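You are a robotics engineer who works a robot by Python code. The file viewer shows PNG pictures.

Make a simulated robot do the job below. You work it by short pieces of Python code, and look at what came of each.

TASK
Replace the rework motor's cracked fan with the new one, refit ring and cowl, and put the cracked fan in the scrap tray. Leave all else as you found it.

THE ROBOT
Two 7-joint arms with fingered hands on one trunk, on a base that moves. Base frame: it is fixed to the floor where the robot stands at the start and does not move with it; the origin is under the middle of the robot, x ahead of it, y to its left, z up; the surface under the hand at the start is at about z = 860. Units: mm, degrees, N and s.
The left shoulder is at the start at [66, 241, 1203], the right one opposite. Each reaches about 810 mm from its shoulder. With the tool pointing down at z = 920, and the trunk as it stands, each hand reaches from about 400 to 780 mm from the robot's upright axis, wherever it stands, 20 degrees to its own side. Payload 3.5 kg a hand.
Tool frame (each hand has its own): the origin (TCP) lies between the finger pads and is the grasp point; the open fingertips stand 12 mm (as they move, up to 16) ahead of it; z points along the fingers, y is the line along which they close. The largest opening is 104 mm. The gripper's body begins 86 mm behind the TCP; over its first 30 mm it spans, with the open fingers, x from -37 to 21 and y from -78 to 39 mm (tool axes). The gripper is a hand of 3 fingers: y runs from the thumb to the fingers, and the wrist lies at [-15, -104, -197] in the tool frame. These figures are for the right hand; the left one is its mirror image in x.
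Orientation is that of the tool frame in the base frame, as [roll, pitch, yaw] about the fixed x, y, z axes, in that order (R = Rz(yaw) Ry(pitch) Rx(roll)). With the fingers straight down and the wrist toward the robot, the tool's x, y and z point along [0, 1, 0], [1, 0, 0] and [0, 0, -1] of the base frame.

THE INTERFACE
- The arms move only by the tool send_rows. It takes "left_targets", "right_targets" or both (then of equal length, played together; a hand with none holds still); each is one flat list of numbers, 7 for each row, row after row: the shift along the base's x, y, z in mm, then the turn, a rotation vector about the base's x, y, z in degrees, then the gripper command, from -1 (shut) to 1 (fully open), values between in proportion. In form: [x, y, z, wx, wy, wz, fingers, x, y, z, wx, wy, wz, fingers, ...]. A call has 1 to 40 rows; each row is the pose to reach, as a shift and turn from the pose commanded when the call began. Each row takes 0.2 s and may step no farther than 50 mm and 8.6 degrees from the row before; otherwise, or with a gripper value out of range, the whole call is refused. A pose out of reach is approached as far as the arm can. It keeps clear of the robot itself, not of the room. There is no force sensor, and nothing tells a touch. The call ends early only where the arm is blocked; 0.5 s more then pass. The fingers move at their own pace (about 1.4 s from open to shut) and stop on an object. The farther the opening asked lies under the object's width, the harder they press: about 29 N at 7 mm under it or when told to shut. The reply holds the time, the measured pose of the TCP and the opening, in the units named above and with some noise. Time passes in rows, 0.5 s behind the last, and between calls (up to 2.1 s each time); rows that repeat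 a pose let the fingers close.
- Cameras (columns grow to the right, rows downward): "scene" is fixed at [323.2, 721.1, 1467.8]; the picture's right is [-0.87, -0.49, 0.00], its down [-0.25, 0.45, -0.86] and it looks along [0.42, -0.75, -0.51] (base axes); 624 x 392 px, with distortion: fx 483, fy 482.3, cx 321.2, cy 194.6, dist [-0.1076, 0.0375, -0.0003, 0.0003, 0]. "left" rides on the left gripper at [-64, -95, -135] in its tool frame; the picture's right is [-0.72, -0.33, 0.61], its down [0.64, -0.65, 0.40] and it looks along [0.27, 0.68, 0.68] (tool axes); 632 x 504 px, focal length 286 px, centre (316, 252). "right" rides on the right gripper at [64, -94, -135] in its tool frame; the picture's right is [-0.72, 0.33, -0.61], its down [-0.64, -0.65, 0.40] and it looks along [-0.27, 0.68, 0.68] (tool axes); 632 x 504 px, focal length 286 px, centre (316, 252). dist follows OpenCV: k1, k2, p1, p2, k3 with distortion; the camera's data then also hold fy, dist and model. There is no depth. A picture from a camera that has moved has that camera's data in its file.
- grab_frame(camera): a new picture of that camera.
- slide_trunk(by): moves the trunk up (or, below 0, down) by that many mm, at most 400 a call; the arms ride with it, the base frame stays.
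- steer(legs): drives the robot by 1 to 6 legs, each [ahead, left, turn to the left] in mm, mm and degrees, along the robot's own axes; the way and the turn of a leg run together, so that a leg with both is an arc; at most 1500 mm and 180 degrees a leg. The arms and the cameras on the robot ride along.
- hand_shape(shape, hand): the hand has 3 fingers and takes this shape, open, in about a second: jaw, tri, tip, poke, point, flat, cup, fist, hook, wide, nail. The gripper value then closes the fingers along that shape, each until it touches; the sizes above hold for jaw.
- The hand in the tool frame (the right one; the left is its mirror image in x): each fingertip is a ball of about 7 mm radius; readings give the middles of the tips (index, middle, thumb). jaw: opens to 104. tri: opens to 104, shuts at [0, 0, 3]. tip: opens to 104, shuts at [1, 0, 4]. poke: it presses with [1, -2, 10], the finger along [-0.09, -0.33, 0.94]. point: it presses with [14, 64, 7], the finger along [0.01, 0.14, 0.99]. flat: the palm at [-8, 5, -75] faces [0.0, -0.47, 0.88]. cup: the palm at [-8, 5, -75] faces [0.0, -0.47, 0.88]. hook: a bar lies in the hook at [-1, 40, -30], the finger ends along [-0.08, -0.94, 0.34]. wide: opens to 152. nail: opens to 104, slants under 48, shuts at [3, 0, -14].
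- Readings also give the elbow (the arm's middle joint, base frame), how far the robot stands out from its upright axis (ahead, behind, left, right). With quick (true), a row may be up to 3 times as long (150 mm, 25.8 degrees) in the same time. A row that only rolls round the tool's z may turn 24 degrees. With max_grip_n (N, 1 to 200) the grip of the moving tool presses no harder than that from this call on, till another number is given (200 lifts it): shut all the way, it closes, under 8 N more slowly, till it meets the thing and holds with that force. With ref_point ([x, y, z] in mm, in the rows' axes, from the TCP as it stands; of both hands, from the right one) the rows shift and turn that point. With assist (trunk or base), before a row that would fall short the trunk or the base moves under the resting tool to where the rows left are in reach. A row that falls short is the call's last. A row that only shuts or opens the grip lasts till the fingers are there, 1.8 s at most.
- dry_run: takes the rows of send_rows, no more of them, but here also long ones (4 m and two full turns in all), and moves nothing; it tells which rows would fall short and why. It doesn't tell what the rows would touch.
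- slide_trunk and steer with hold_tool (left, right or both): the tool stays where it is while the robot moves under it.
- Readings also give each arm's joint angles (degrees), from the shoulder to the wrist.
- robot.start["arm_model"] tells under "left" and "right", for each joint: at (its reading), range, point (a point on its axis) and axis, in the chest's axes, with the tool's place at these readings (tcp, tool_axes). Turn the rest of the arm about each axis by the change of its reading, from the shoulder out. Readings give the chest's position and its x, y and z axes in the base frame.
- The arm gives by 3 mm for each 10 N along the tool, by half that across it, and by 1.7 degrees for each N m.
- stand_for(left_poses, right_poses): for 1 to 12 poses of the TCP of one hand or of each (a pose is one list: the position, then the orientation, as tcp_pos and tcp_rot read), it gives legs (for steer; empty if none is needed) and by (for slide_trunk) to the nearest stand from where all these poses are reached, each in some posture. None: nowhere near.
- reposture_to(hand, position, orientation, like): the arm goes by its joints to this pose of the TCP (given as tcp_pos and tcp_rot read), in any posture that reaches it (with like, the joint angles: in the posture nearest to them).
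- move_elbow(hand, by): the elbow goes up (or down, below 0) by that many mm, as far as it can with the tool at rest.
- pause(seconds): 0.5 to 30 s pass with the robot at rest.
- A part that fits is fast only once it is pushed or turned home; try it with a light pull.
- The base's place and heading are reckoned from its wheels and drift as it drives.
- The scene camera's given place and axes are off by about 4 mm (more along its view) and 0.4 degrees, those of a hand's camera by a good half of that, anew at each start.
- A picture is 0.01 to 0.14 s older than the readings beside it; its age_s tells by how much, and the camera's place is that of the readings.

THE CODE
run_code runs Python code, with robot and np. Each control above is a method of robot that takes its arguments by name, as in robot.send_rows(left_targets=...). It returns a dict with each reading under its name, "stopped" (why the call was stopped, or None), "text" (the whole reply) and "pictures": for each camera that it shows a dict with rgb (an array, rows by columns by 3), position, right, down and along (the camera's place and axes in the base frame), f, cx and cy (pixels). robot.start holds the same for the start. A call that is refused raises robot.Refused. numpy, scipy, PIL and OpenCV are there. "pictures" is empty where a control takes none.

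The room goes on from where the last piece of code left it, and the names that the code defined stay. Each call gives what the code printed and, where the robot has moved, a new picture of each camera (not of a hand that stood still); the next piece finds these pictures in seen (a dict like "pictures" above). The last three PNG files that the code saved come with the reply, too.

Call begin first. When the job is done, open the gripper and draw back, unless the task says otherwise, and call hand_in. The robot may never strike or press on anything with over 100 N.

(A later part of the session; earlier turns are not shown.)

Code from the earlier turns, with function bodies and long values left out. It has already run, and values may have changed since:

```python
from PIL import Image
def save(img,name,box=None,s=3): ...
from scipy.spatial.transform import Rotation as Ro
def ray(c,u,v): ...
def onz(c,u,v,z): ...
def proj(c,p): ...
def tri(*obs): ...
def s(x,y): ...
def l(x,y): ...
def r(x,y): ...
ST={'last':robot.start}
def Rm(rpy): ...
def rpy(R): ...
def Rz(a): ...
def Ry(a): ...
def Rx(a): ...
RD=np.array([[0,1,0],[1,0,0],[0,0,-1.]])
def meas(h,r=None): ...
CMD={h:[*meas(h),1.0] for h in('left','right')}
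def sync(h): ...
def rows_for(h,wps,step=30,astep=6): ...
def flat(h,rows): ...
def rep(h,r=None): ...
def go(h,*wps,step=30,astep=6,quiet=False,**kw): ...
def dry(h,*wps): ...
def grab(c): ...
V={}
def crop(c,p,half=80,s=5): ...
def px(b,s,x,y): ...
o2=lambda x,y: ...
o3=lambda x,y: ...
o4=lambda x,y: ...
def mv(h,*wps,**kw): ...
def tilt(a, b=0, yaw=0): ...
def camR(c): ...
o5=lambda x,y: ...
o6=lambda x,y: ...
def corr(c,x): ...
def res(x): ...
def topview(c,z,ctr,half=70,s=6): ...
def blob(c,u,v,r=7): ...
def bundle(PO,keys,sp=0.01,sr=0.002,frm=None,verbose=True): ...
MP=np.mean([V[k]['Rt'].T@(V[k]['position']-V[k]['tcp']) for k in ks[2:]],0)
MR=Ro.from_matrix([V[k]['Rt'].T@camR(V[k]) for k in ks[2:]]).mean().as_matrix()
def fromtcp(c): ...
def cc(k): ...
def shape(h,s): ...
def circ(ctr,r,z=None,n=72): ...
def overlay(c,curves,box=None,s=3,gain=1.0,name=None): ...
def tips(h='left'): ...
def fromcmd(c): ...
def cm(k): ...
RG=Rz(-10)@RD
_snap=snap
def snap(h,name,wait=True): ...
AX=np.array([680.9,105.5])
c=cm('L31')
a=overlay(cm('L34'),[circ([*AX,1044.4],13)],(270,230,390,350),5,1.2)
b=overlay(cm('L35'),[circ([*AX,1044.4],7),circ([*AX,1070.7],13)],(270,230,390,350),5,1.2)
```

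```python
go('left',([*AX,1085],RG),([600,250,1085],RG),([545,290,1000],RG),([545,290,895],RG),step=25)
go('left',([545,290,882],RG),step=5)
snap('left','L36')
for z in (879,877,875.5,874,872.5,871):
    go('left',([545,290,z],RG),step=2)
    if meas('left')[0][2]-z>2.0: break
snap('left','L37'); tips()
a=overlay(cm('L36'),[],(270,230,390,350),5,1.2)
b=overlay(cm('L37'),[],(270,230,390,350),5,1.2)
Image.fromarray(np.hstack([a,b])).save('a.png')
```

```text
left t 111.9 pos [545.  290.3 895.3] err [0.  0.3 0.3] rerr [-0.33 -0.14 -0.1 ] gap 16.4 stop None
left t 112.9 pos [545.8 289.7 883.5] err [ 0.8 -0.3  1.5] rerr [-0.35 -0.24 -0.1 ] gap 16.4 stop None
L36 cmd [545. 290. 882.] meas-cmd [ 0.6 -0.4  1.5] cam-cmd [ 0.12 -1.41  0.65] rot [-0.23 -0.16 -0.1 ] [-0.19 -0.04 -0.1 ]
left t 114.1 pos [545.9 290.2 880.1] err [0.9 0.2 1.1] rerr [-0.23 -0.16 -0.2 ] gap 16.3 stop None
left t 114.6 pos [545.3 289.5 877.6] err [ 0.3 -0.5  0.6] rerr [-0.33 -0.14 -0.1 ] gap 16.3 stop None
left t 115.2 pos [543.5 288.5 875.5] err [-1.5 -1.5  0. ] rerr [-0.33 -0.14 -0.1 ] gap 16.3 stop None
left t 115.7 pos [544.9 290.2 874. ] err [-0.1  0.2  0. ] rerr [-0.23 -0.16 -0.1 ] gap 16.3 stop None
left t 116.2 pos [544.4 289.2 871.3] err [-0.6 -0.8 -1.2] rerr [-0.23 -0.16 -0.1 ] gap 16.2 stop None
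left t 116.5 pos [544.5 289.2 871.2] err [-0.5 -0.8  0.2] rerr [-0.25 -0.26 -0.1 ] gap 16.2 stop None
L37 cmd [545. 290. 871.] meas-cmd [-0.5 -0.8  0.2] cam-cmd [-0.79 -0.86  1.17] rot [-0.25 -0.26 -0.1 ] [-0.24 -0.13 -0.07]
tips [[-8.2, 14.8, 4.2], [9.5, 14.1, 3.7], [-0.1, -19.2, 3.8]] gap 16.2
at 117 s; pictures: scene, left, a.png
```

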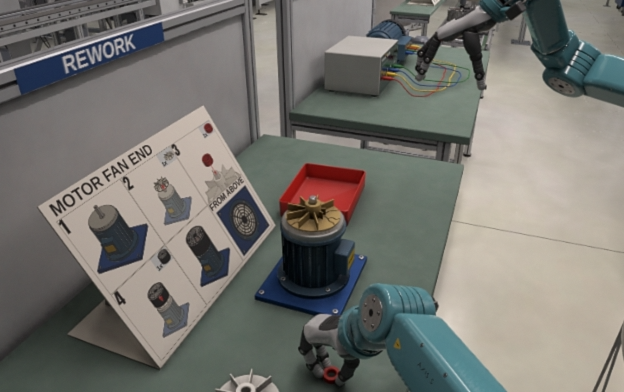

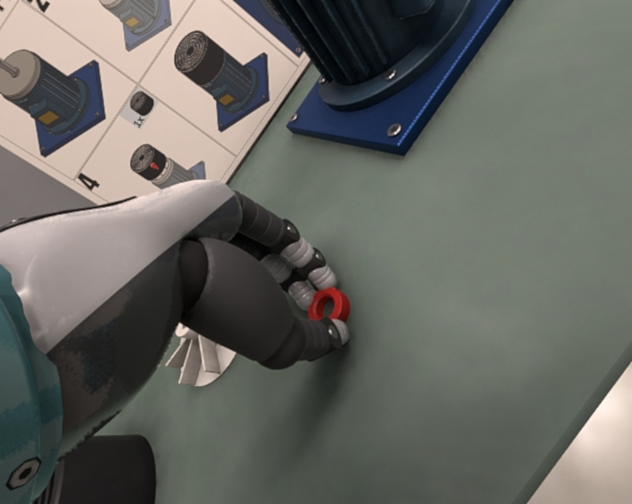

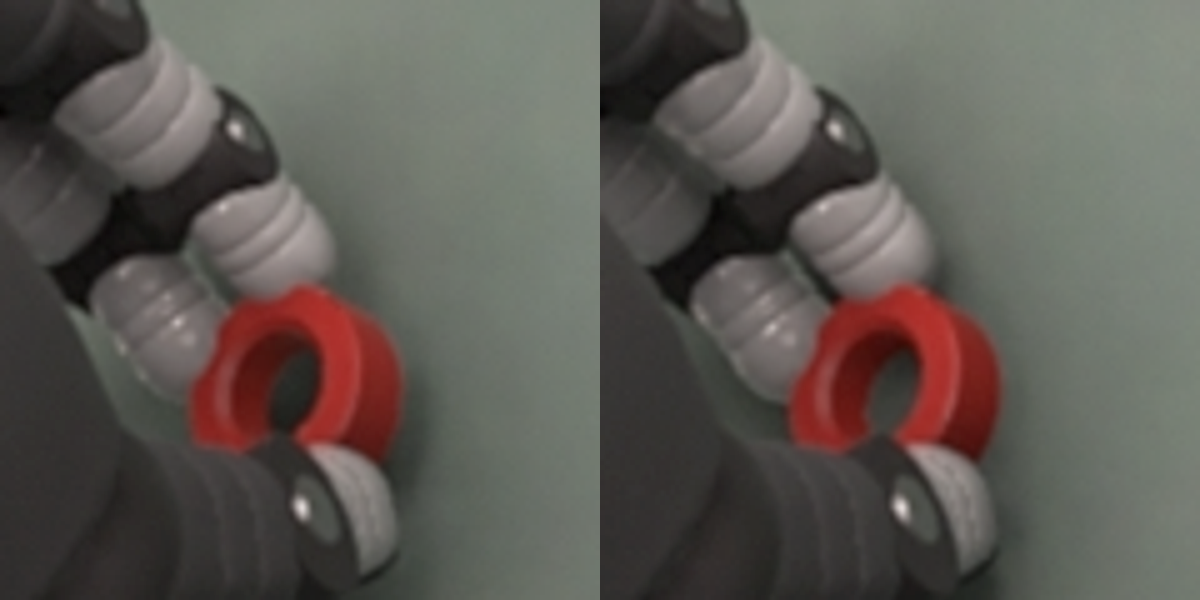

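```python
go('left',([545,290,872.2],RG))
go('left',(None,None,-0.2),(None,None,-0.2)); snap('left','L38'); tips()
go('left',([545,290,900],RG),step=8); snap('left','L39')
a=overlay(cm('L38'),[circ([545,290,871.5],13)],(270,230,390,350),5,1.2)
b=overlay(cm('L39'),[circ([545,290,871.5],13)],(300,250,420,370),5,1.2)
Image.fromarray(np.hstack([a,b])).save('a.png')
go('left',([545,290,1000],RG),([600,250,1085],RG),([*AX,1085],RG),([*AX,1062],RG),step=25)
snap('left','L40')
overlay(cm('L40'),[circ([*AX,1044.4],7),circ([*AX,1034.5],13.6)],(280,230,440,390),6,1.2,'b.png');
```

```text
left t 117.4 pos [544.4 289.1 871.3] err [-0.6 -0.9 -0.9] rerr [-0.23 -0.16 -0.1 ] gap 16.2 stop None
left t 119.0 pos [544.4 289.2 871.1] err [-0.6 -0.8 -1.1] rerr [-0.23 -0.16 -0.1 ] gap 42.2 stop None
L38 cmd [545.  290.  872.2] meas-cmd [-0.5 -0.9 -1. ] cam-cmd [-0.87 -0.94  0.01] rot [-0.23 -0.16 -0.1 ] [-0.27 -0.1  -0.08]
tips [[-9.4, 26.8, 4.2], [9.0, 27.8, 4.2], [-0.2, -29.2, 3.2]] gap 42.3
left t 120.8 pos [544.8 289.6 900.1] err [-0.2 -0.4  0.1] rerr [-0.23 -0.16 -0.1 ] gap 42.3 stop None
L39 cmd [545. 290. 900.] meas-cmd [-0.1 -0.4  0.3] cam-cmd [-0.83 -1.11  1.02] rot [-0.23 -0.16 -0.1 ] [-0.25 -0.11 -0.2 ]
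left t 125.3 pos [ 680.8  105.6 1060.6] err [-0.1  0.1 -1.4] rerr [-0.25 -0.26 -0.1 ] gap 42.0 stop None
L40 cmd [ 680.9  105.5 1062. ] meas-cmd [-0.4  0.5 -1.7] cam-cmd [-0.77  0.61 -0.  ] rot [-0.23 -0.16 -0.1 ] [-0.16 -0.16 -0.14]
at 126 s; pictures: scene, left, a.png, b.png
```

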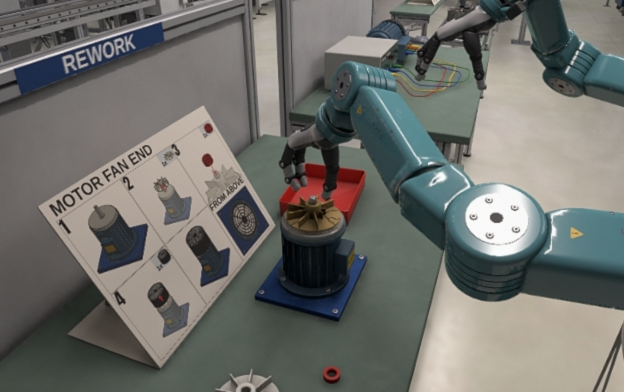

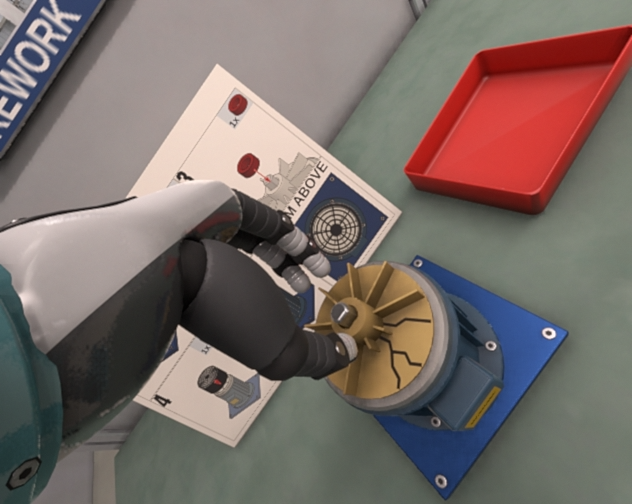

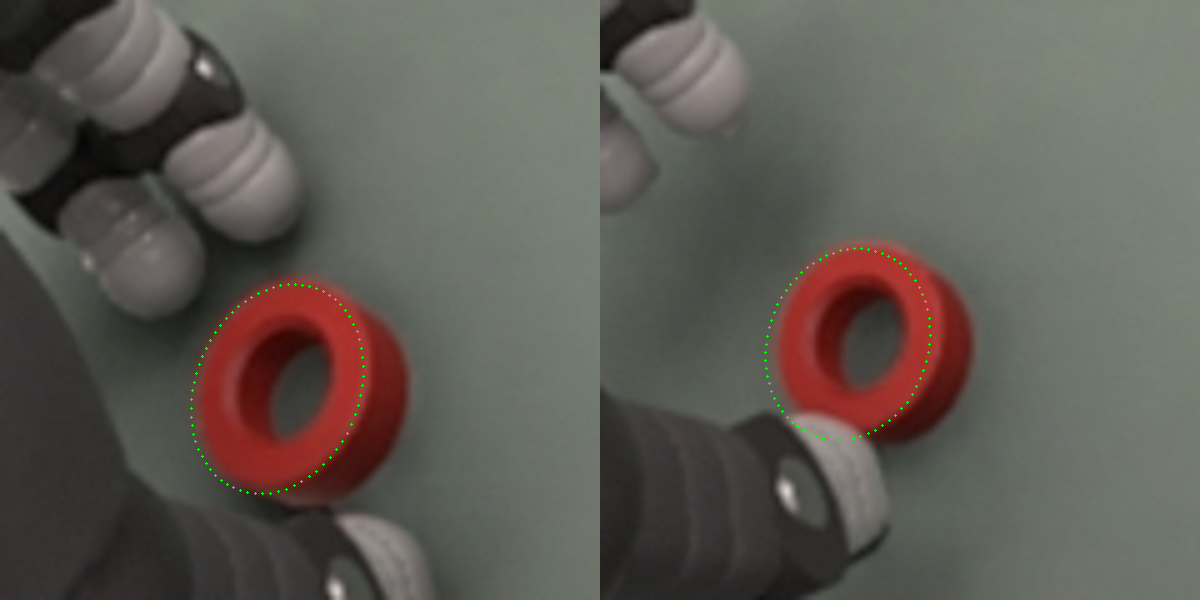

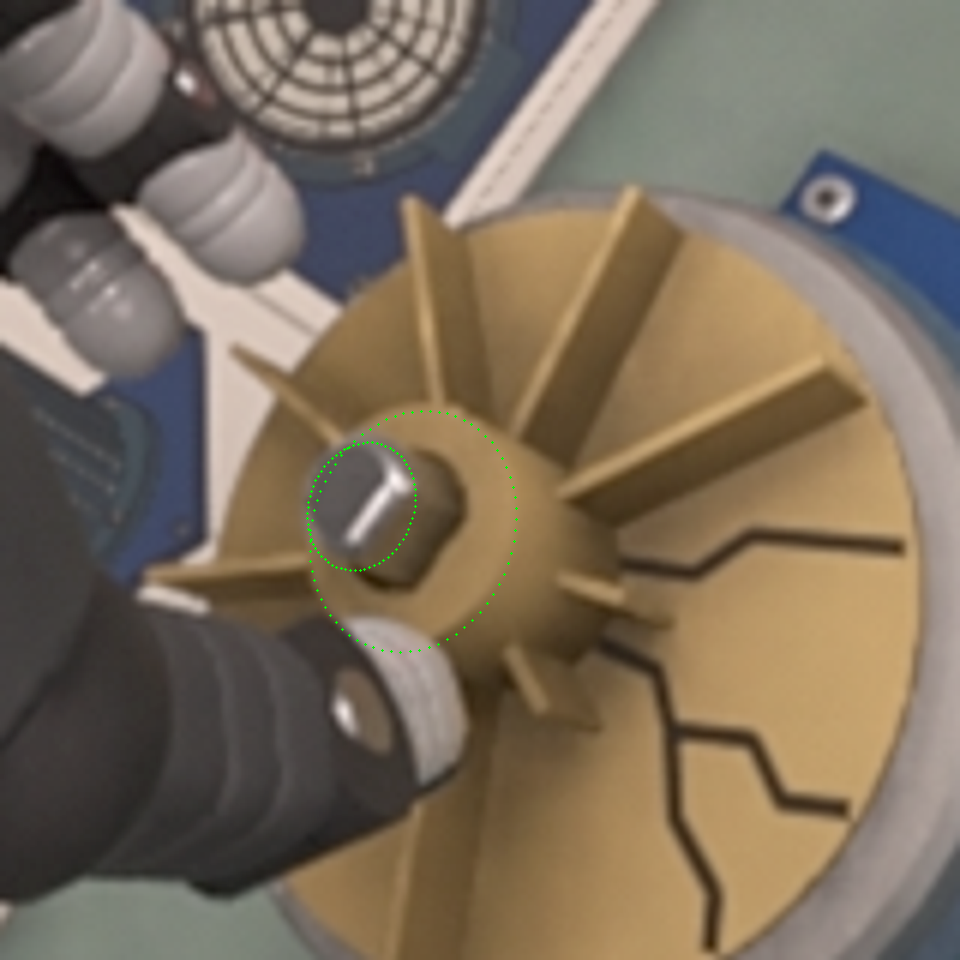

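```python
CMD['left'][1]=Ro.from_rotvec([-0.22,-0.15,-0.12],degrees=True).as_matrix()@CMD['left'][1]
CMD['left'][0]=CMD['left'][0]+[-0.2,-0.2,0.3]
RF=Rz(9)@RD
go('left',([*AX,1060],RF)); snap('left','L41')
go('left',([*AX,1034.3],RF),step=5); snap('left','L42')
go('left',(None,None,-1),(None,None,-1),max_grip_n=15); ST['last']=robot.pause(seconds=1.0)
snap('left','L43'); tips()
bx=(270,230,410,370)
a=overlay(cm('L42'),[circ([*AX,1044.4],7),circ([*AX,1034.5],13.6)],bx,5,1.2)
b=overlay(cm('L43'),[circ([*AX,1044.4],7),circ([*AX,1034.5],13.6)],bx,5,1.2)
Image.fromarray(np.hstack([a,b])).save('a.png')
for z in (1037,1040,1043):
    go('left',([*AX,z],RF),step=1.5); tips()
snap('left','L44')
```

```text
left t 127.1 pos [ 680.9  106.7 1059.4] err [ 0.   1.2 -0.6] rerr [-0.13  0.18  0.2 ] gap 42.0 stop None
L41 cmd [ 680.9  105.5 1060. ] meas-cmd [ 0.2  0.8 -0.3] cam-cmd [ 1.18  0.23 -0.07] rot [-0.13  0.18  0.1 ] [-0.06  0.27  0.12]
left t 129.1 pos [ 681.6  105.2 1034.1] err [ 0.7 -0.3 -0.2] rerr [-0.13  0.18  0.1 ] gap 42.0 stop None
L42 cmd [ 680.9  105.5 1034.3] meas-cmd [ 0.8 -0.3  0.1] cam-cmd [ 1.96 -0.46 -0.12] rot [-0.13  0.18  0.1 ] [-0.12  0.06  0.13]
left t 131.2 pos [ 681.9  105.1 1034.3] err [ 1.  -0.4  0. ] rerr [-0.13  0.18  0.1 ] gap 22.1 stop None
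L43 cmd [ 680.9  105.5 1034.3] meas-cmd [ 0.9 -0.5  0. ] cam-cmd [ 2.08 -0.69 -0.23] rot [-0.13  0.18  0.1 ] [-0.12  0.06  0.12]
tips [[-9.2, 14.8, 3.7], [8.9, 15.5, 3.0], [0.7, -21.0, 3.0]] gap 22.0
left t 133.3 pos [ 682.3  105.5 1036.6] err [ 1.4  0.  -0.4] rerr [-0.13  0.18  0.1 ] gap 22.0 stop None
tips [[-9.2, 14.8, 3.7], [8.9, 15.5, 3.0], [0.7, -21.0, 3.0]] gap 22.0
left t 133.9 pos [ 682.2  105.9 1038.7] err [ 1.3  0.4 -1.3] rerr [-0.13  0.18  0.1 ] gap 22.0 stop None
tips [[-9.2, 14.8, 3.7], [8.9, 15.5, 3.0], [0.7, -21.0, 3.0]] gap 22.0
left t 134.7 pos [ 681.1  104.8 1041.7] err [ 0.2 -0.7 -1.3] rerr [-0.13  0.18  0.1 ] gap 22.1 stop None
tips [[-9.2, 14.8, 3.7], [8.9, 15.5, 3.0], [0.7, -21.0, 3.0]] gap 22.1
L44 cmd [ 680.9  105.5 1043. ] meas-cmd [ 0.2 -0.8 -1.4] cam-cmd [ 1.08 -0.87  0.4 ] rot [-0.13  0.18  0.1 ] [-0.18  0.12  0.16]
at 135 s; pictures: scene, left, a.png
```

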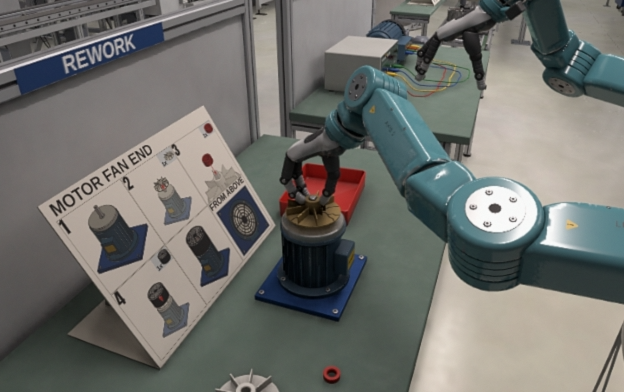

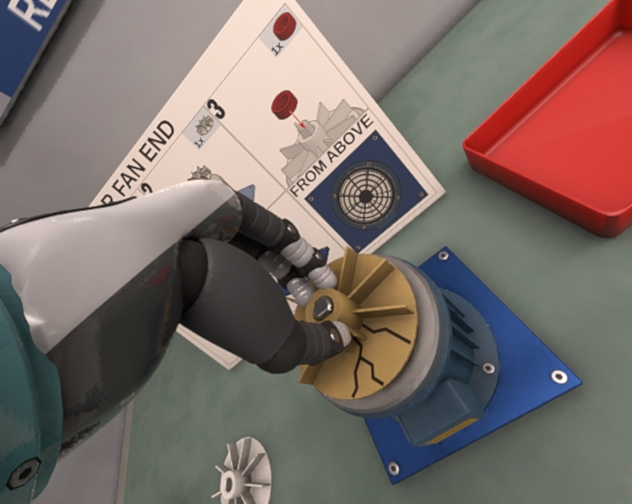

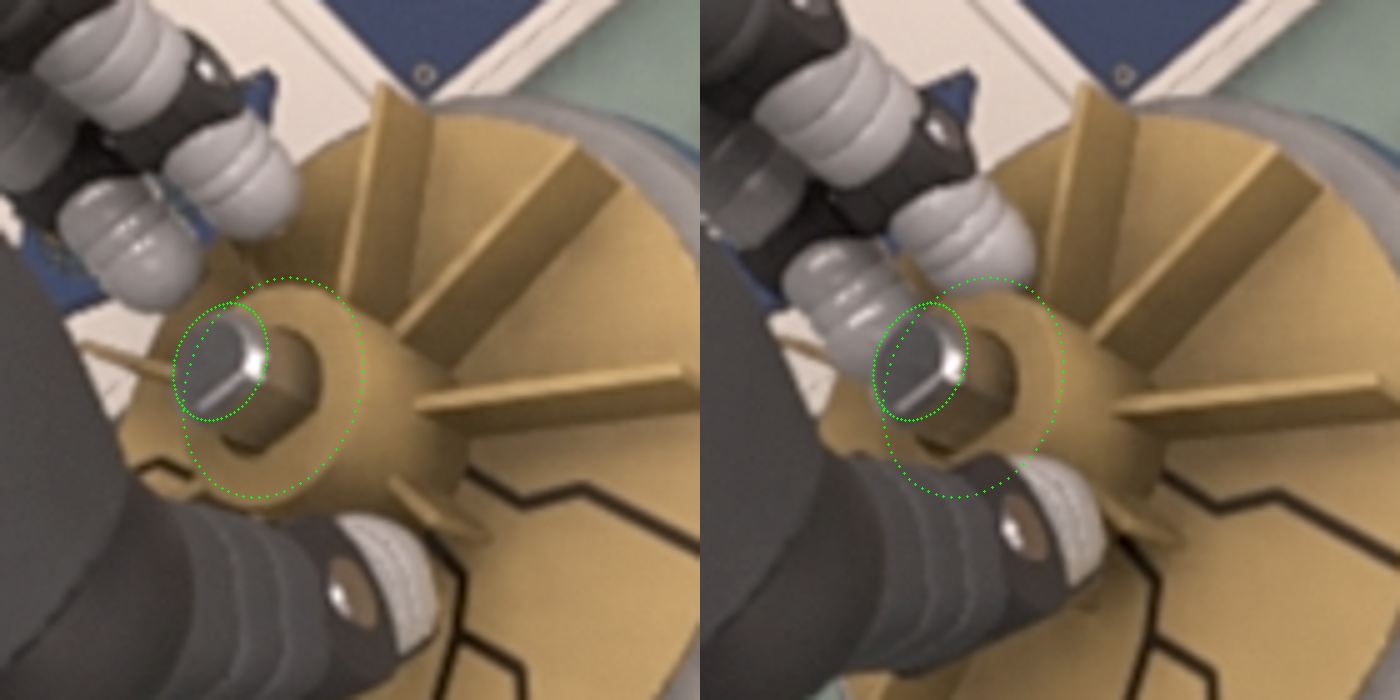

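```python
go('left',([*AX,1060],RF),step=2.5); tips(); snap('left','L45')
go('left',([*AX,1069],RF),step=2); tips(); snap('left','L46'); snap('scene','S46',False)
go('left',([*AX,1076],RF),step=2); tips(); snap('left','L47'); snap('scene','S47',False)
go('left',([*AX,1095],RF),step=5); tips(); snap('left','L48'); snap('scene','S48',False)
bx=(270,230,430,410)
Image.fromarray(np.hstack([overlay(cm(k),[],bx,3,1.2) for k in('L46','L47','L48')])).save('a.png')
Image.fromarray(np.hstack([overlay(V[k],[],(270,150,360,260),5,1.4) for k in('S46','S47','S48')])).save('b.png')
```

```text
left t 137.0 pos [ 680.7  105.2 1059.3] err [-0.2 -0.3 -0.7] rerr [-0.13  0.18  0.1 ] gap 20.2 stop None
tips [[-8.2, 13.9, 4.0], [10.0, 15.1, 4.9], [-0.5, -19.7, 2.8]] gap 20.2
L45 cmd [ 680.9  105.5 1060. ] meas-cmd [-0.2 -0.4 -0.4] cam-cmd [ 0.64 -1.33 -0.82] rot [-0.13  0.18  0.1 ] [-0.17  0.21  0.18]
left t 138.9 pos [ 681.9  104.7 1069.4] err [ 1.  -0.8  0.4] rerr [-0.13  0.18  0.1 ] gap 20.1 stop None
tips [[-8.2, 13.9, 4.0], [9.7, 15.8, 3.3], [-0.5, -19.7, 2.8]] gap 20.1
L46 cmd [ 680.9  105.5 1069. ] meas-cmd [ 1.  -0.9  0.4] cam-cmd [1.44 0.62 1.41] rot [-0.13  0.18  0.1 ] [-0.06  0.22  0.17]
left t 140.6 pos [ 681.4  105.1 1075.7] err [ 0.5 -0.4 -0.3] rerr [-0.13  0.18  0.1 ] gap 19.9 stop None
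tips [[-8.2, 13.9, 4.0], [9.6, 16.5, 4.3], [1.7, -19.9, 3.2]] gap 19.9
L47 cmd [ 680.9  105.5 1076. ] meas-cmd [ 0.5 -0.5 -0.2] cam-cmd [ 1.51 -0.16 -0.62] rot [-0.13  0.18  0.1 ] [-0.09  0.15  0.16]
left t 142.2 pos [ 681.1  105.2 1093.7] err [ 0.2 -0.3 -1.3] rerr [-0.23  0.17  0.1 ] gap 19.4 stop None
tips [[-9.4, 14.9, 3.7], [9.6, 16.5, 4.3], [0.2, -19.2, 2.7]] gap 19.4
L48 cmd [ 680.9  105.5 1095. ] meas-cmd [ 0.2  0.  -1.5] cam-cmd [ 2.59  1.15 -0.03] rot [-0.13  0.18  0.1 ] [-0.13  0.12  0.24]
at 143 s; pictures: scene, left, a.png, b.png
```

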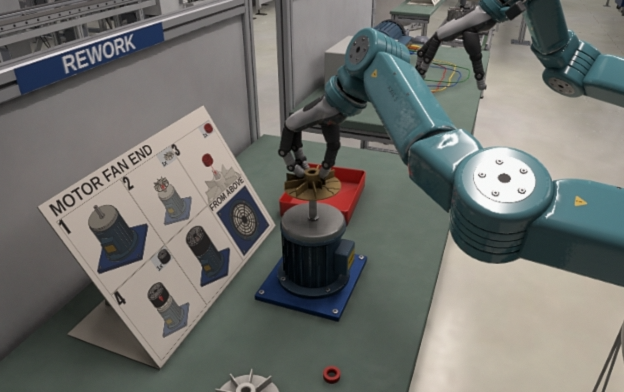

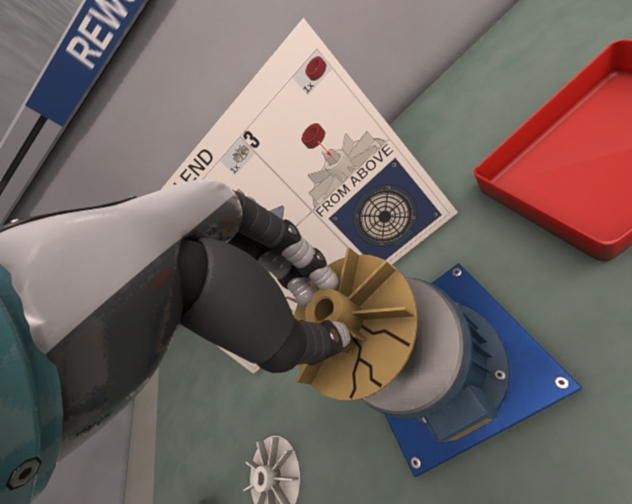

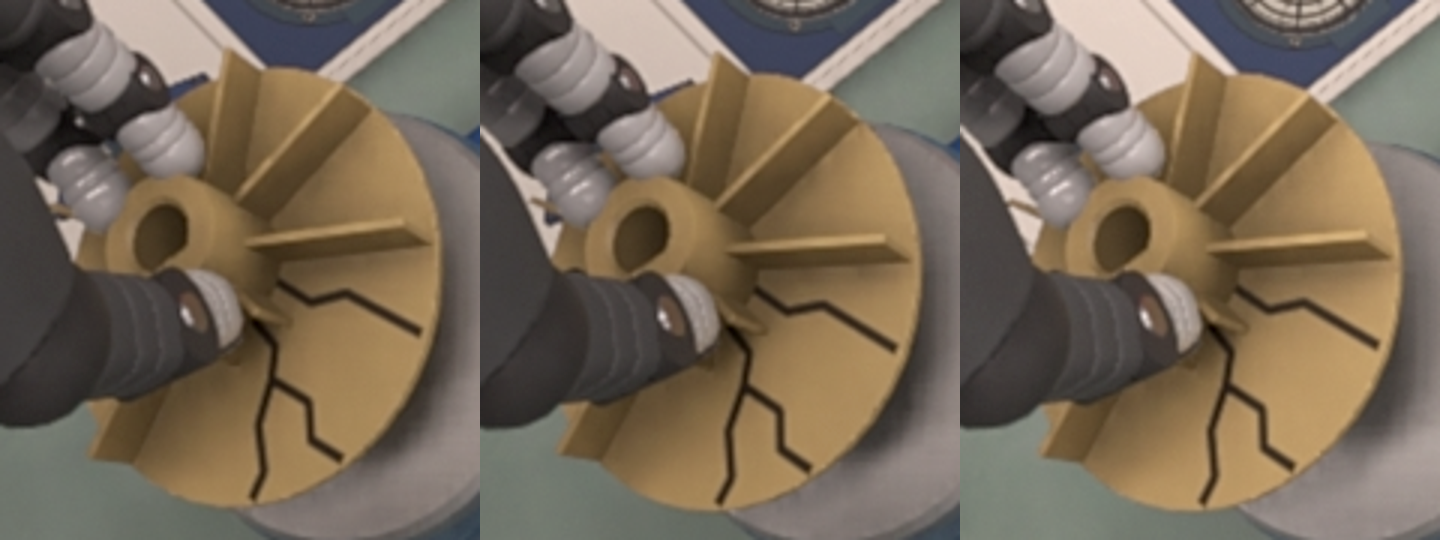

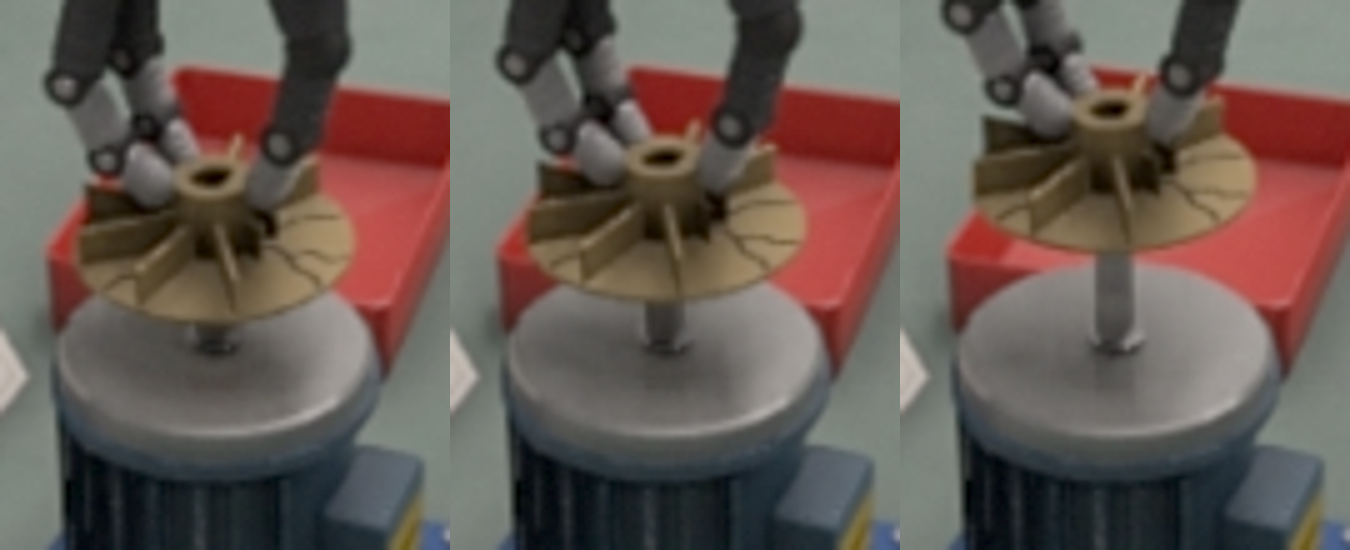

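```python
go('right',([470,-360,1170],RD))
RP=Rz(-30)@RD
dry('left',([600,30,1095],Rz(-15)@RD),([595,-75,1050],RP),([595,-75,888],RP))
```

```text
right t 144.6 pos [ 468.4 -359.5 1171.3] err [-1.6  0.5  1.3] rerr [ 0.   0.1 -0. ] gap 103.6 stop None
every row is in reach
left fingertips at the last pose, as now bent (base frame): [[604.0, -90.0, 884.0], [614.0, -75.0, 884.0], [577.0, -66.0, 885.0]]
at 145 s; pictures: scene, right
```

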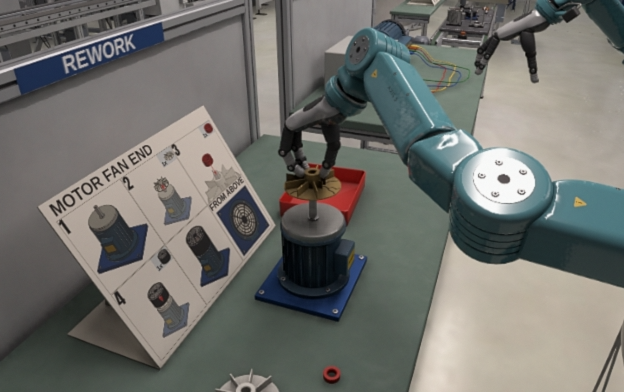

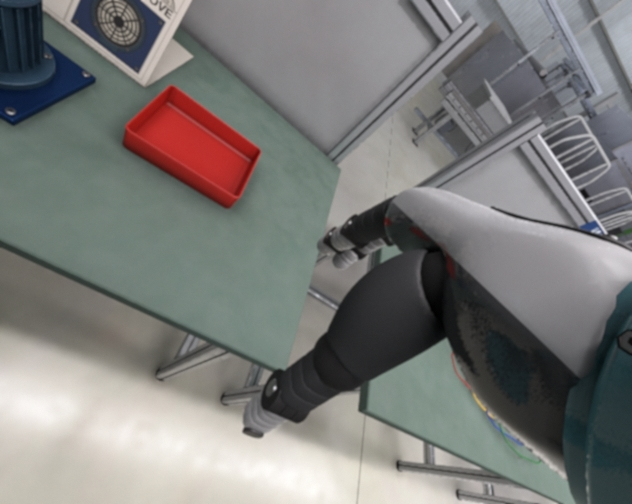

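```python
go('left',([*AX,1105],RF),([620,10,1105],Rz(-15)@RD),([595,-75,1060],RP),([595,-75,910],RP),step=20,astep=4); tips()
go('left',([595,-75,896],RP),step=5)
for z in (893,891,889,887.5):
    go('left',([595,-75,z],RP),step=2)
    if meas('left')[0][2]-z>2.0: break
snap('left','L49'); tips()
```

```text
left t 149.1 pos [594.5 -74.1 909.7] err [-0.5  0.9 -0.3] rerr [0.  0.  0.1] gap 19.2 stop None
tips [[-9.7, 13.9, 4.4], [10.5, 16.5, 4.2], [0.2, -19.1, 3.4]] gap 19.2
left t 150.1 pos [595.7 -75.  894.6] err [ 0.7  0.  -1.4] rerr [ 0.09 -0.05  0.1 ] gap 19.2 stop None
left t 151.0 pos [596.1 -74.3 893. ] err [1.1 0.7 0. ] rerr [0.  0.  0.1] gap 19.2 stop None
left t 151.4 pos [595.8 -76.  890.2] err [ 0.8 -1.  -0.8] rerr [0.  0.  0.2] gap 19.2 stop None
left t 151.8 pos [596.  -74.9 889.3] err [1.  0.1 0.3] rerr [-0.05 -0.09  0.1 ] gap 19.2 stop None
left t 152.5 pos [595.7 -74.8 888.9] err [0.7 0.2 1.4] rerr [-0.05 -0.09  0.1 ] gap 19.6 stop None
L49 cmd [595.  -75.  887.5] meas-cmd [0.7 0.2 1.4] cam-cmd [ 0.06 -0.71  2.46] rot [-0.05 -0.09  0.1 ] [ 0.1  -0.06  0.17]
tips [[-9.7, 13.9, 4.4], [9.8, 16.6, 4.2], [0.2, -19.1, 3.4]] gap 19.6
at 153 s; pictures: scene, left
```

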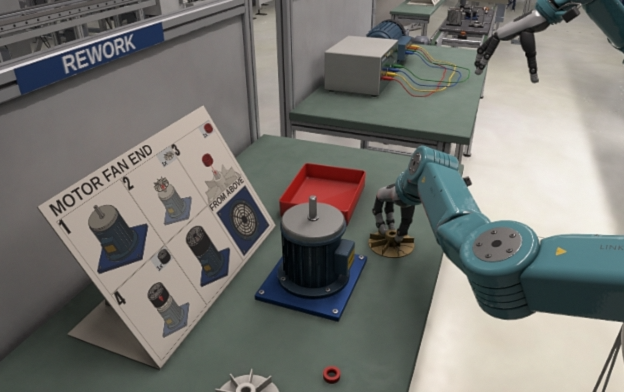

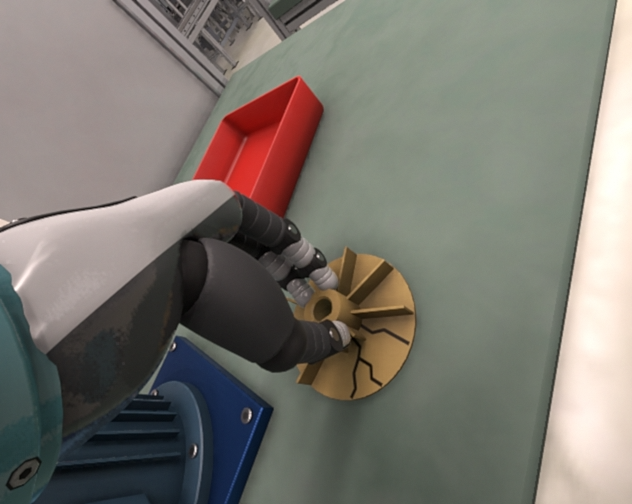

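```python
go('left',([595,-75,889.3],RP))
go('left',(None,None,-0.2),(None,None,-0.2)); tips()
go('left',([595,-75,930],RP),step=10); snap('left','L50')
go('left',([595,-75,1085],RP),([*AX,1095],RF),step=25)
go('left',([*AX,1076],RF),step=5); snap('left','L51')
go('left',([*AX,1060],RF),step=5); snap('left','L52')
bx=(280,230,440,390)
Image.fromarray(np.hstack([overlay(cm(k),[circ([*AX,1044.4],7),circ([*AX,1007],7),circ([*AX,1003],54)],bx,4,1.2) for k in('L51','L52')])).save('a.png')
Image.fromarray(V['L50']['rgb']).save('b.png')
```

```text
left t 153.4 pos [594.9 -75.  888.4] err [-0.1  0.  -0.9] rerr [0.  0.  0.1] gap 19.2 stop None
left t 155.0 pos [594.9 -74.5 888.1] err [-0.1  0.5 -1.2] rerr [0.  0.  0.2] gap 40.6 stop None
tips [[-8.7, 27.8, 4.9], [8.2, 28.0, 3.6], [-0.3, -28.8, 3.5]] gap 40.6
left t 156.4 pos [593.9 -74.6 929.4] err [-1.1  0.4 -0.6] rerr [0.  0.  0.2] gap 40.6 stop None
L50 cmd [595. -75. 930.] meas-cmd [-1.2  0.2 -0.7] cam-cmd [-1.01 -0.01  0.32] rot [0.  0.  0.1] [0.11 0.06 0.17]
left t 160.6 pos [ 681.5  107.  1092.7] err [ 0.6  1.5 -2.3] rerr [-0.28  0.46  0.2 ] gap 40.6 stop None
left t 161.8 pos [ 681.8  105.7 1074.3] err [ 0.9  0.2 -1.7] rerr [-0.15  0.28 -0.1 ] gap 40.6 stop None
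L51 cmd [ 680.9  105.5 1076. ] meas-cmd [ 0.8  0.1 -1.8] cam-cmd [0.61 0.18 0.08] rot [-0.15  0.28 -0.1 ] [-0.15  0.24  0.08]
left t 163.6 pos [ 680.3  105.3 1058.3] err [-0.6 -0.2 -1.7] rerr [-0.15  0.28 -0.1 ] gap 40.6 stop None
L52 cmd [ 680.9  105.5 1060. ] meas-cmd [-0.6 -0.3 -1.8] cam-cmd [-0.6   0.99 -1.13] rot [-0.15  0.28 -0.1 ] [-0.11  0.27  0.02]
at 164 s; pictures: scene, left, a.png, b.png
```

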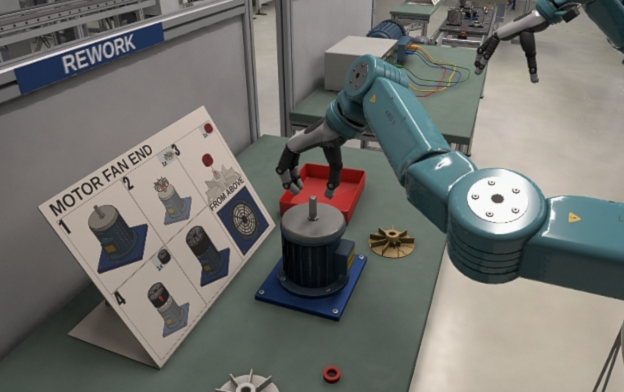

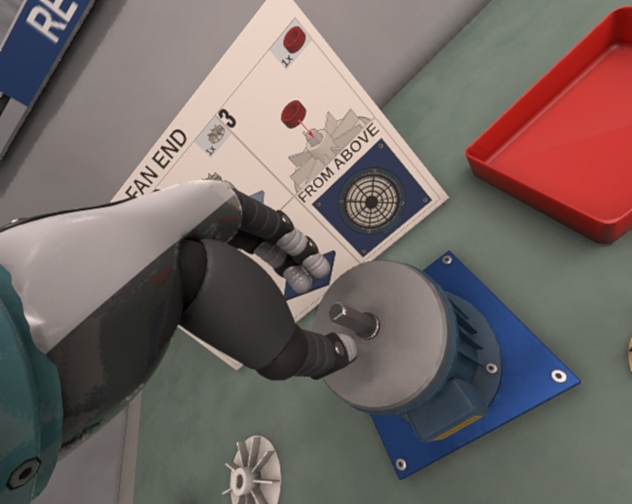

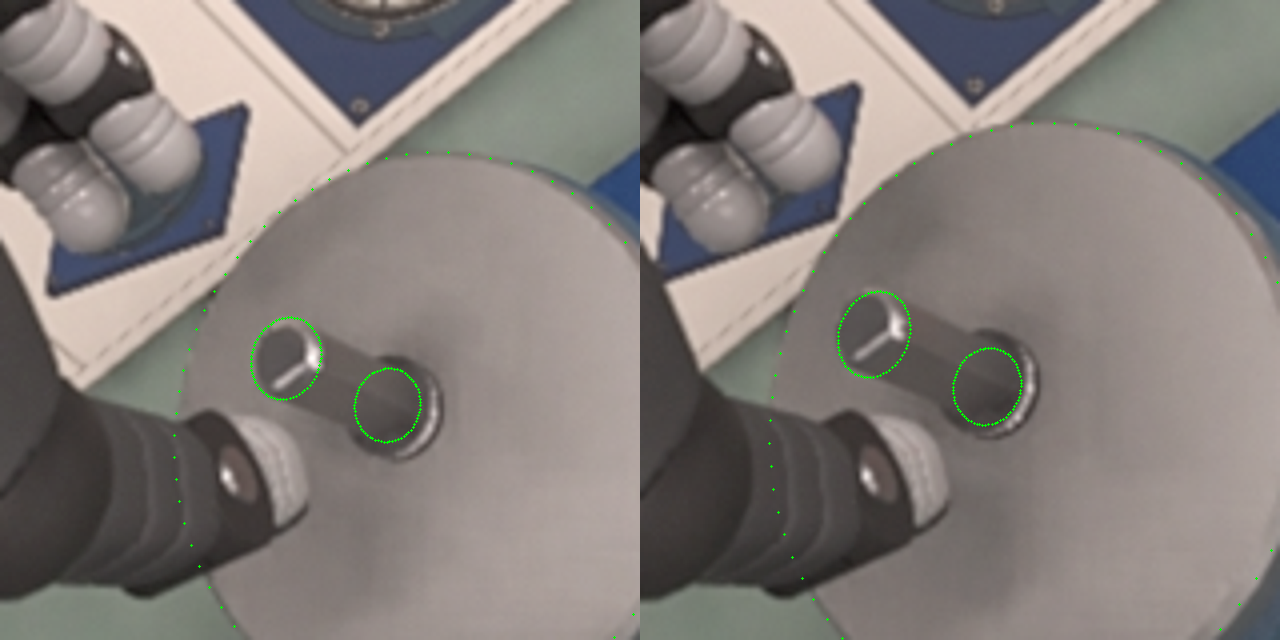

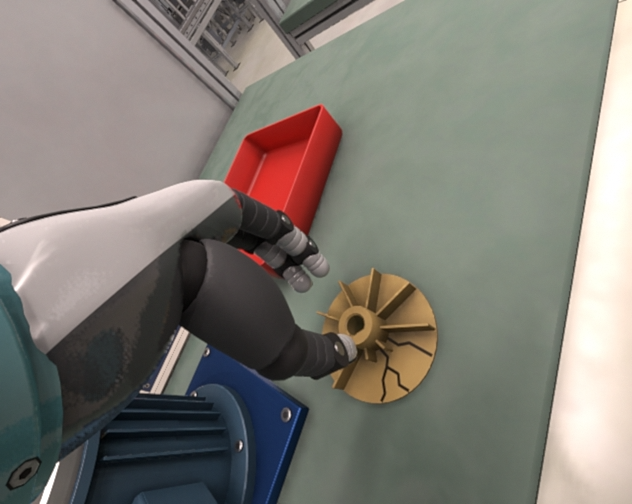

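```python
NF=np.array([627.4,388.1]); RA=Rz(-63.5)@RD
dry('left',([620,300,1085],RD),([*NF,1000],Rz(-30)@RD),([*NF,930],RA),([*NF,888],RA))
go('left',([*AX,1085],RF),([620,300,1085],RD),([*NF,1000],Rz(-30)@RD),([*NF,930],RA),step=25,astep=4)
snap('left','L53'); print(ST['last']['left_joint angles'])
go('left',([*NF,905],RA),step=8); snap('left','L54')
bx=(280,230,440,390)
Image.fromarray(np.hstack([overlay(cm(k),[circ([*NF,889.5],13.6),circ([*NF,865],49)],bx,4,1.0) for k in('L53','L54')])).save('a.png')
```

```text
left hand would fall short: row 3, 4 (row 3: the arm is stretched; short by 5.0 mm and 2.0 degrees; the last pose is in reach with the trunk moved by -150.0 mm; with assist the robot looks for a place from which the rows are in reach)
left fingertips at the last pose, as now bent (base frame): [[632.0, 359.0, 884.0], [647.0, 367.0, 884.0], [615.0, 414.0, 885.0]]
left t 169.9 pos [627.7 388.1 934.8] err [0.3 0.  4.8] rerr [ 0.14 -0.04  2.7 ] gap 40.6 stop None
L53 cmd [627.4 388.1 930. ] meas-cmd [-0.1  1.   6. ] cam-cmd [-1.09  0.18  5.51] rot [0.35 0.19 2.7 ] [0.27 0.03 2.81]
[86.6, 28.5, -51.6, 9.4, 92.5, -81.7, -85.9]
left t 171.5 pos [624.8 385.4 917.5] err [-2.6 -2.7 12.5] rerr [0.4 0.1 2.8] gap 40.6 stop None
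L54 cmd [627.4 388.1 905. ] meas-cmd [-2.5 -2.5 12.3] cam-cmd [-2.59 -1.97 10.48] rot [0.4 0.1 2.8] [0.27 0.04 2.84]
at 172 s; pictures: scene, left, a.png
```

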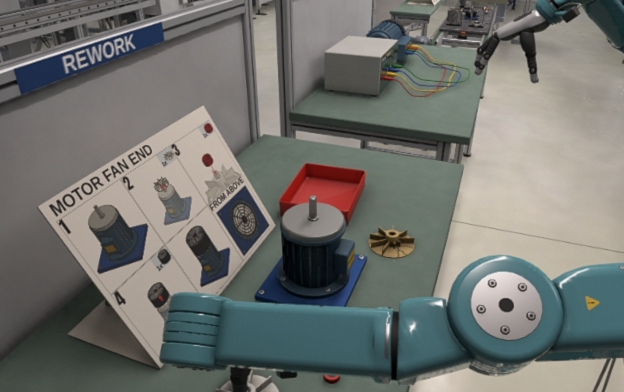

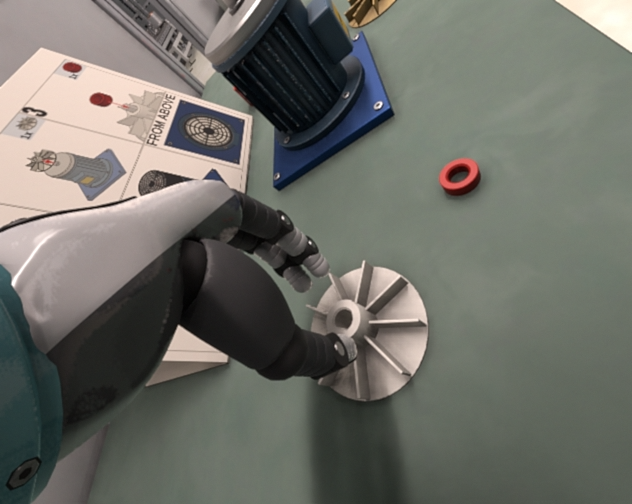

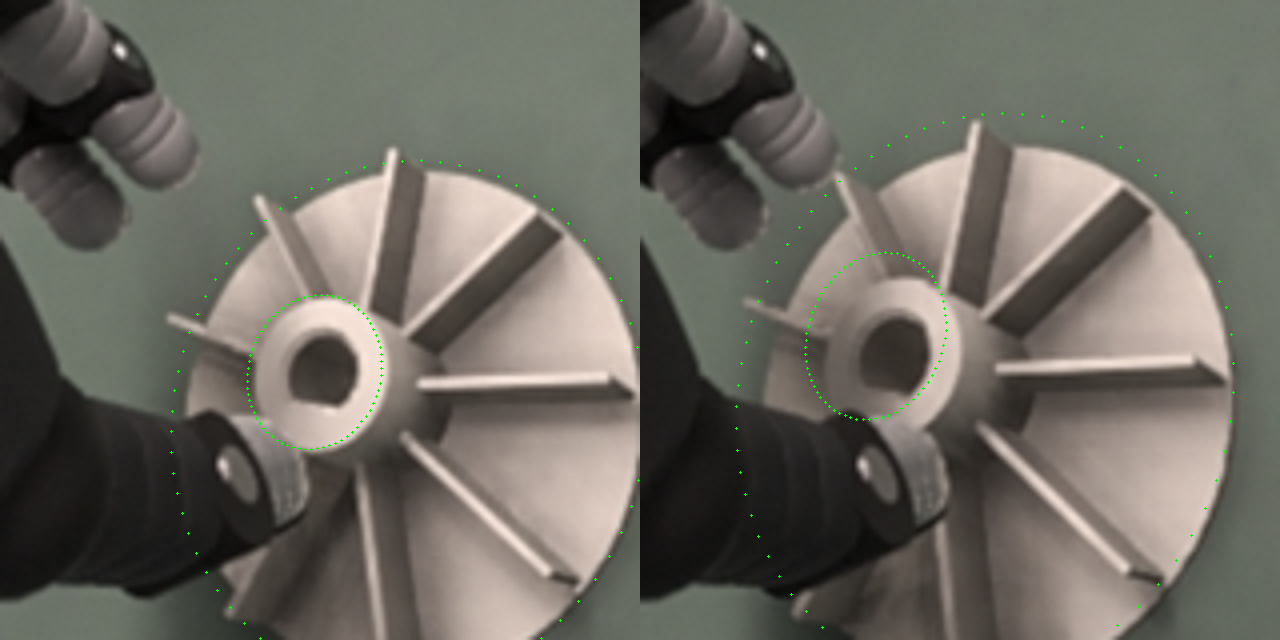

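```python
c=V['L54']; CMD['left'][0]=(c['tcp']+c['ctcp'])/2; CMD['left'][1]=c['Rt']
def go(h,*wps,step=30,astep=6,quiet=False,**kw):
    rows=rows_for(h,wps,step,astep)
    for i in range(0,len(rows),40):
        ch=rows[i:i+40]
        r=robot.send_rows(**{h+'_targets':flat(h,ch)},**kw); ST['last']=r
        CMD[h]=[ch[-1][0],ch[-1][1],ch[-1][2]]
        if r['stopped'] or 'short' in r['text']:
            rep(h); print(r['text']); sync(h); raise RuntimeError('stopped/short')
    if not quiet: rep(h)
    return r
def rebase(h,dps,R=None):
    # average the reading offsets over a few small free moves and shift my record of the commanded pose
    p0=CMD[h][0].copy(); R0=CMD[h][1].copy(); E=[];ER=[]
    for d in dps:
        go(h,(p0+d,R0),quiet=True); ST['last']=robot.pause(seconds=0.5); p,R=meas(h)
        E.append(p-CMD[h][0]); ER.append(Ro.from_matrix(R@R0.T).as_rotvec(degrees=True))
        if h=='left':
            c=robot.grab_frame(camera=h)['pictures'][h]; Rt=camR(c)@MR.T; E.append(c['position']-Rt@MP-CMD[h][0])
    e=np.mean(E,0); er=np.mean(ER,0); print('offset',e,'sd',np.std(E,0),er)
    CMD[h][0]=CMD[h][0]+e; CMD[h][1]=Ro.from_rotvec(er,degrees=True).as_matrix()@CMD[h][1]
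RA=Rz(-23.5)@RD; RB=Rz(56.5)@RD
go('left',([*NF,935],Rz(-55)@RD),([*NF,935],RA))
rebase('left',[[0,0,-10],[5,5,0],[-5,0,-10],[0,-5,0],[0,0,-12]])
dry('left',([*NF,886],RA),([*NF,900],RB),([*NF,886],RB))
go('left',([*NF,905],RA),step=8); snap('left','L55')
overlay(cm('L55'),[circ([*NF,889.5],13.6),circ([*NF,865],49)],bx,6,1.0,'a.png');
```

```text
left t 173.8 pos [627.6 389.  935.2] err [0.2 0.9 0.2] rerr [ 0.01 -0.22 -0.1 ] gap 40.6 stop None
offset [ 0.91  1.01 -0.45] sd [0.72 0.63 0.56] [-0.04 -0.2  -0.2 ]
every row is in reach
left fingertips at the last pose, as now bent (base frame): [[650.0, 407.0, 882.0], [636.0, 416.0, 882.0], [611.0, 364.0, 883.0]]
left t 180.4 pos [626.1 389.1 904.4] err [-1.3  1.  -0.6] rerr [ 0.01 -0.22 -0.2 ] gap 40.6 stop None
L55 cmd [627.4 388.1 905. ] meas-cmd [-1.3  0.7 -0.6] cam-cmd [ 0.44 -0.33 -0.6 ] rot [ 0.01 -0.22 -0.2 ] [ 0.05 -0.23 -0.25]
at 181 s; pictures: scene, left, a.png
```

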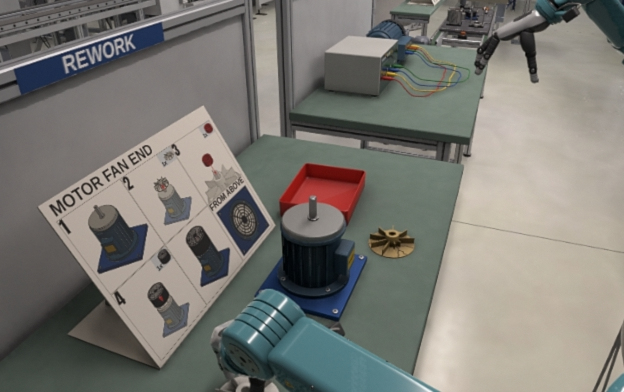

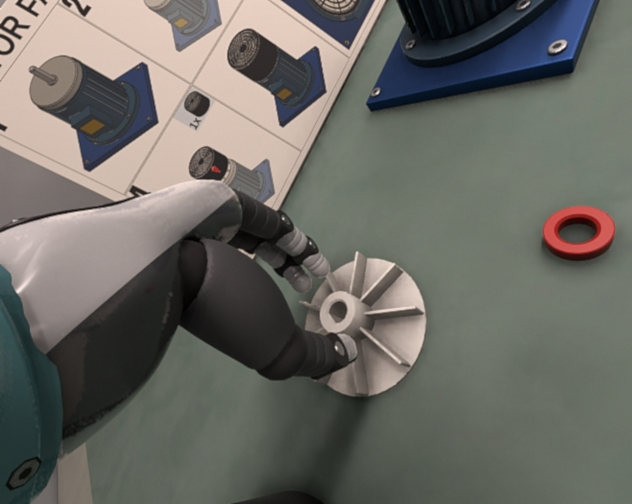

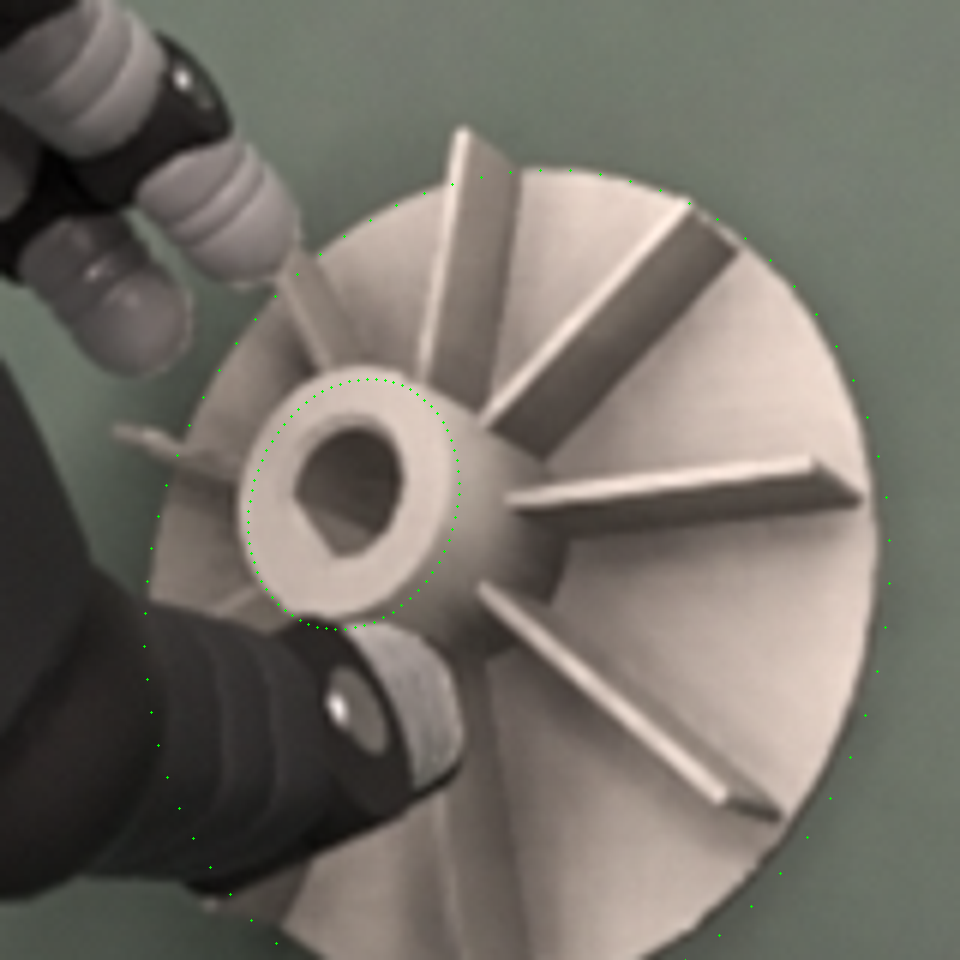

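```python
NF=np.array([628.2,388.1])
go('left',([*NF,888.7],RA),step=5); snap('left','L56')
go('left',(None,None,-1),(None,None,-1),max_grip_n=12); ST['last']=robot.pause(seconds=1.0)
snap('left','L57'); tips()
go('left',([*NF,900],RA),step=3); snap('left','L58'); tips()
go('left',([*NF,900],RB),astep=5); 
go('left',([*NF,889],RB),step=3); snap('left','L59'); tips()
bx=(270,230,430,410)
Image.fromarray(np.hstack([overlay(cm(k),[],bx,3,1.0) for k in('L57','L58','L59')])).save('a.png')
```

```text
left t 182.0 pos [627.5 388.9 888.3] err [-0.7  0.8 -0.4] rerr [ 0.01 -0.22 -0.2 ] gap 40.6 stop None
L56 cmd [628.2 388.1 888.7] meas-cmd [-0.6  0.8 -0.2] cam-cmd [-1.47 -0.09  1.5 ] rot [ 0.01 -0.22 -0.2 ] [ 0.14 -0.32 -0.19]
left t 183.9 pos [627.7 389.  888.4] err [-0.5  0.9 -0.3] rerr [-0.03 -0.31 -0.2 ] gap 20.3 stop None
L57 cmd [628.2 388.1 888.7] meas-cmd [-0.5  0.9 -0.5] cam-cmd [-1.4   0.09  1.22] rot [-0.03 -0.31 -0.2 ] [ 0.1  -0.44 -0.15]
tips [[-8.7, 16.9, 4.1], [7.8, 16.5, 3.6], [-0.7, -19.9, 2.2]] gap 19.9
left t 186.5 pos [627.6 388.4 899.1] err [-0.6  0.3 -0.9] rerr [ 0.1  -0.26 -0.2 ] gap 19.9 stop None
L58 cmd [628.2 388.1 900. ] meas-cmd [-0.9  0.4 -1.4] cam-cmd [-0.03 -0.01  1.01] rot [ 0.01 -0.22 -0.2 ] [ 0.03 -0.29 -0.22]
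tips [[-9.2, 15.8, 4.3], [7.6, 16.5, 5.3], [0.3, -18.5, 3.3]] gap 19.9
left t 190.7 pos [627.  388.3 900.5] err [-1.2  0.2  0.5] rerr [ 0.06  0.08 -0.  ] gap 19.4 stop None
left t 191.6 pos [626.8 387.9 889.8] err [-1.4 -0.2  0.8] rerr [ 0.06  0.08 -0.  ] gap 19.3 stop None
L59 cmd [628.2 388.1 889. ] meas-cmd [-1.6 -0.4  0.5] cam-cmd [-0.01  0.65  1.35] rot [ 0.06  0.08 -0.1 ] [0.12 0.07 0.02]
tips [[-9.2, 15.8, 4.3], [8.3, 15.8, 3.2], [1.6, -20.6, 3.1]] gap 19.0
at 192 s; pictures: scene, left, a.png
```

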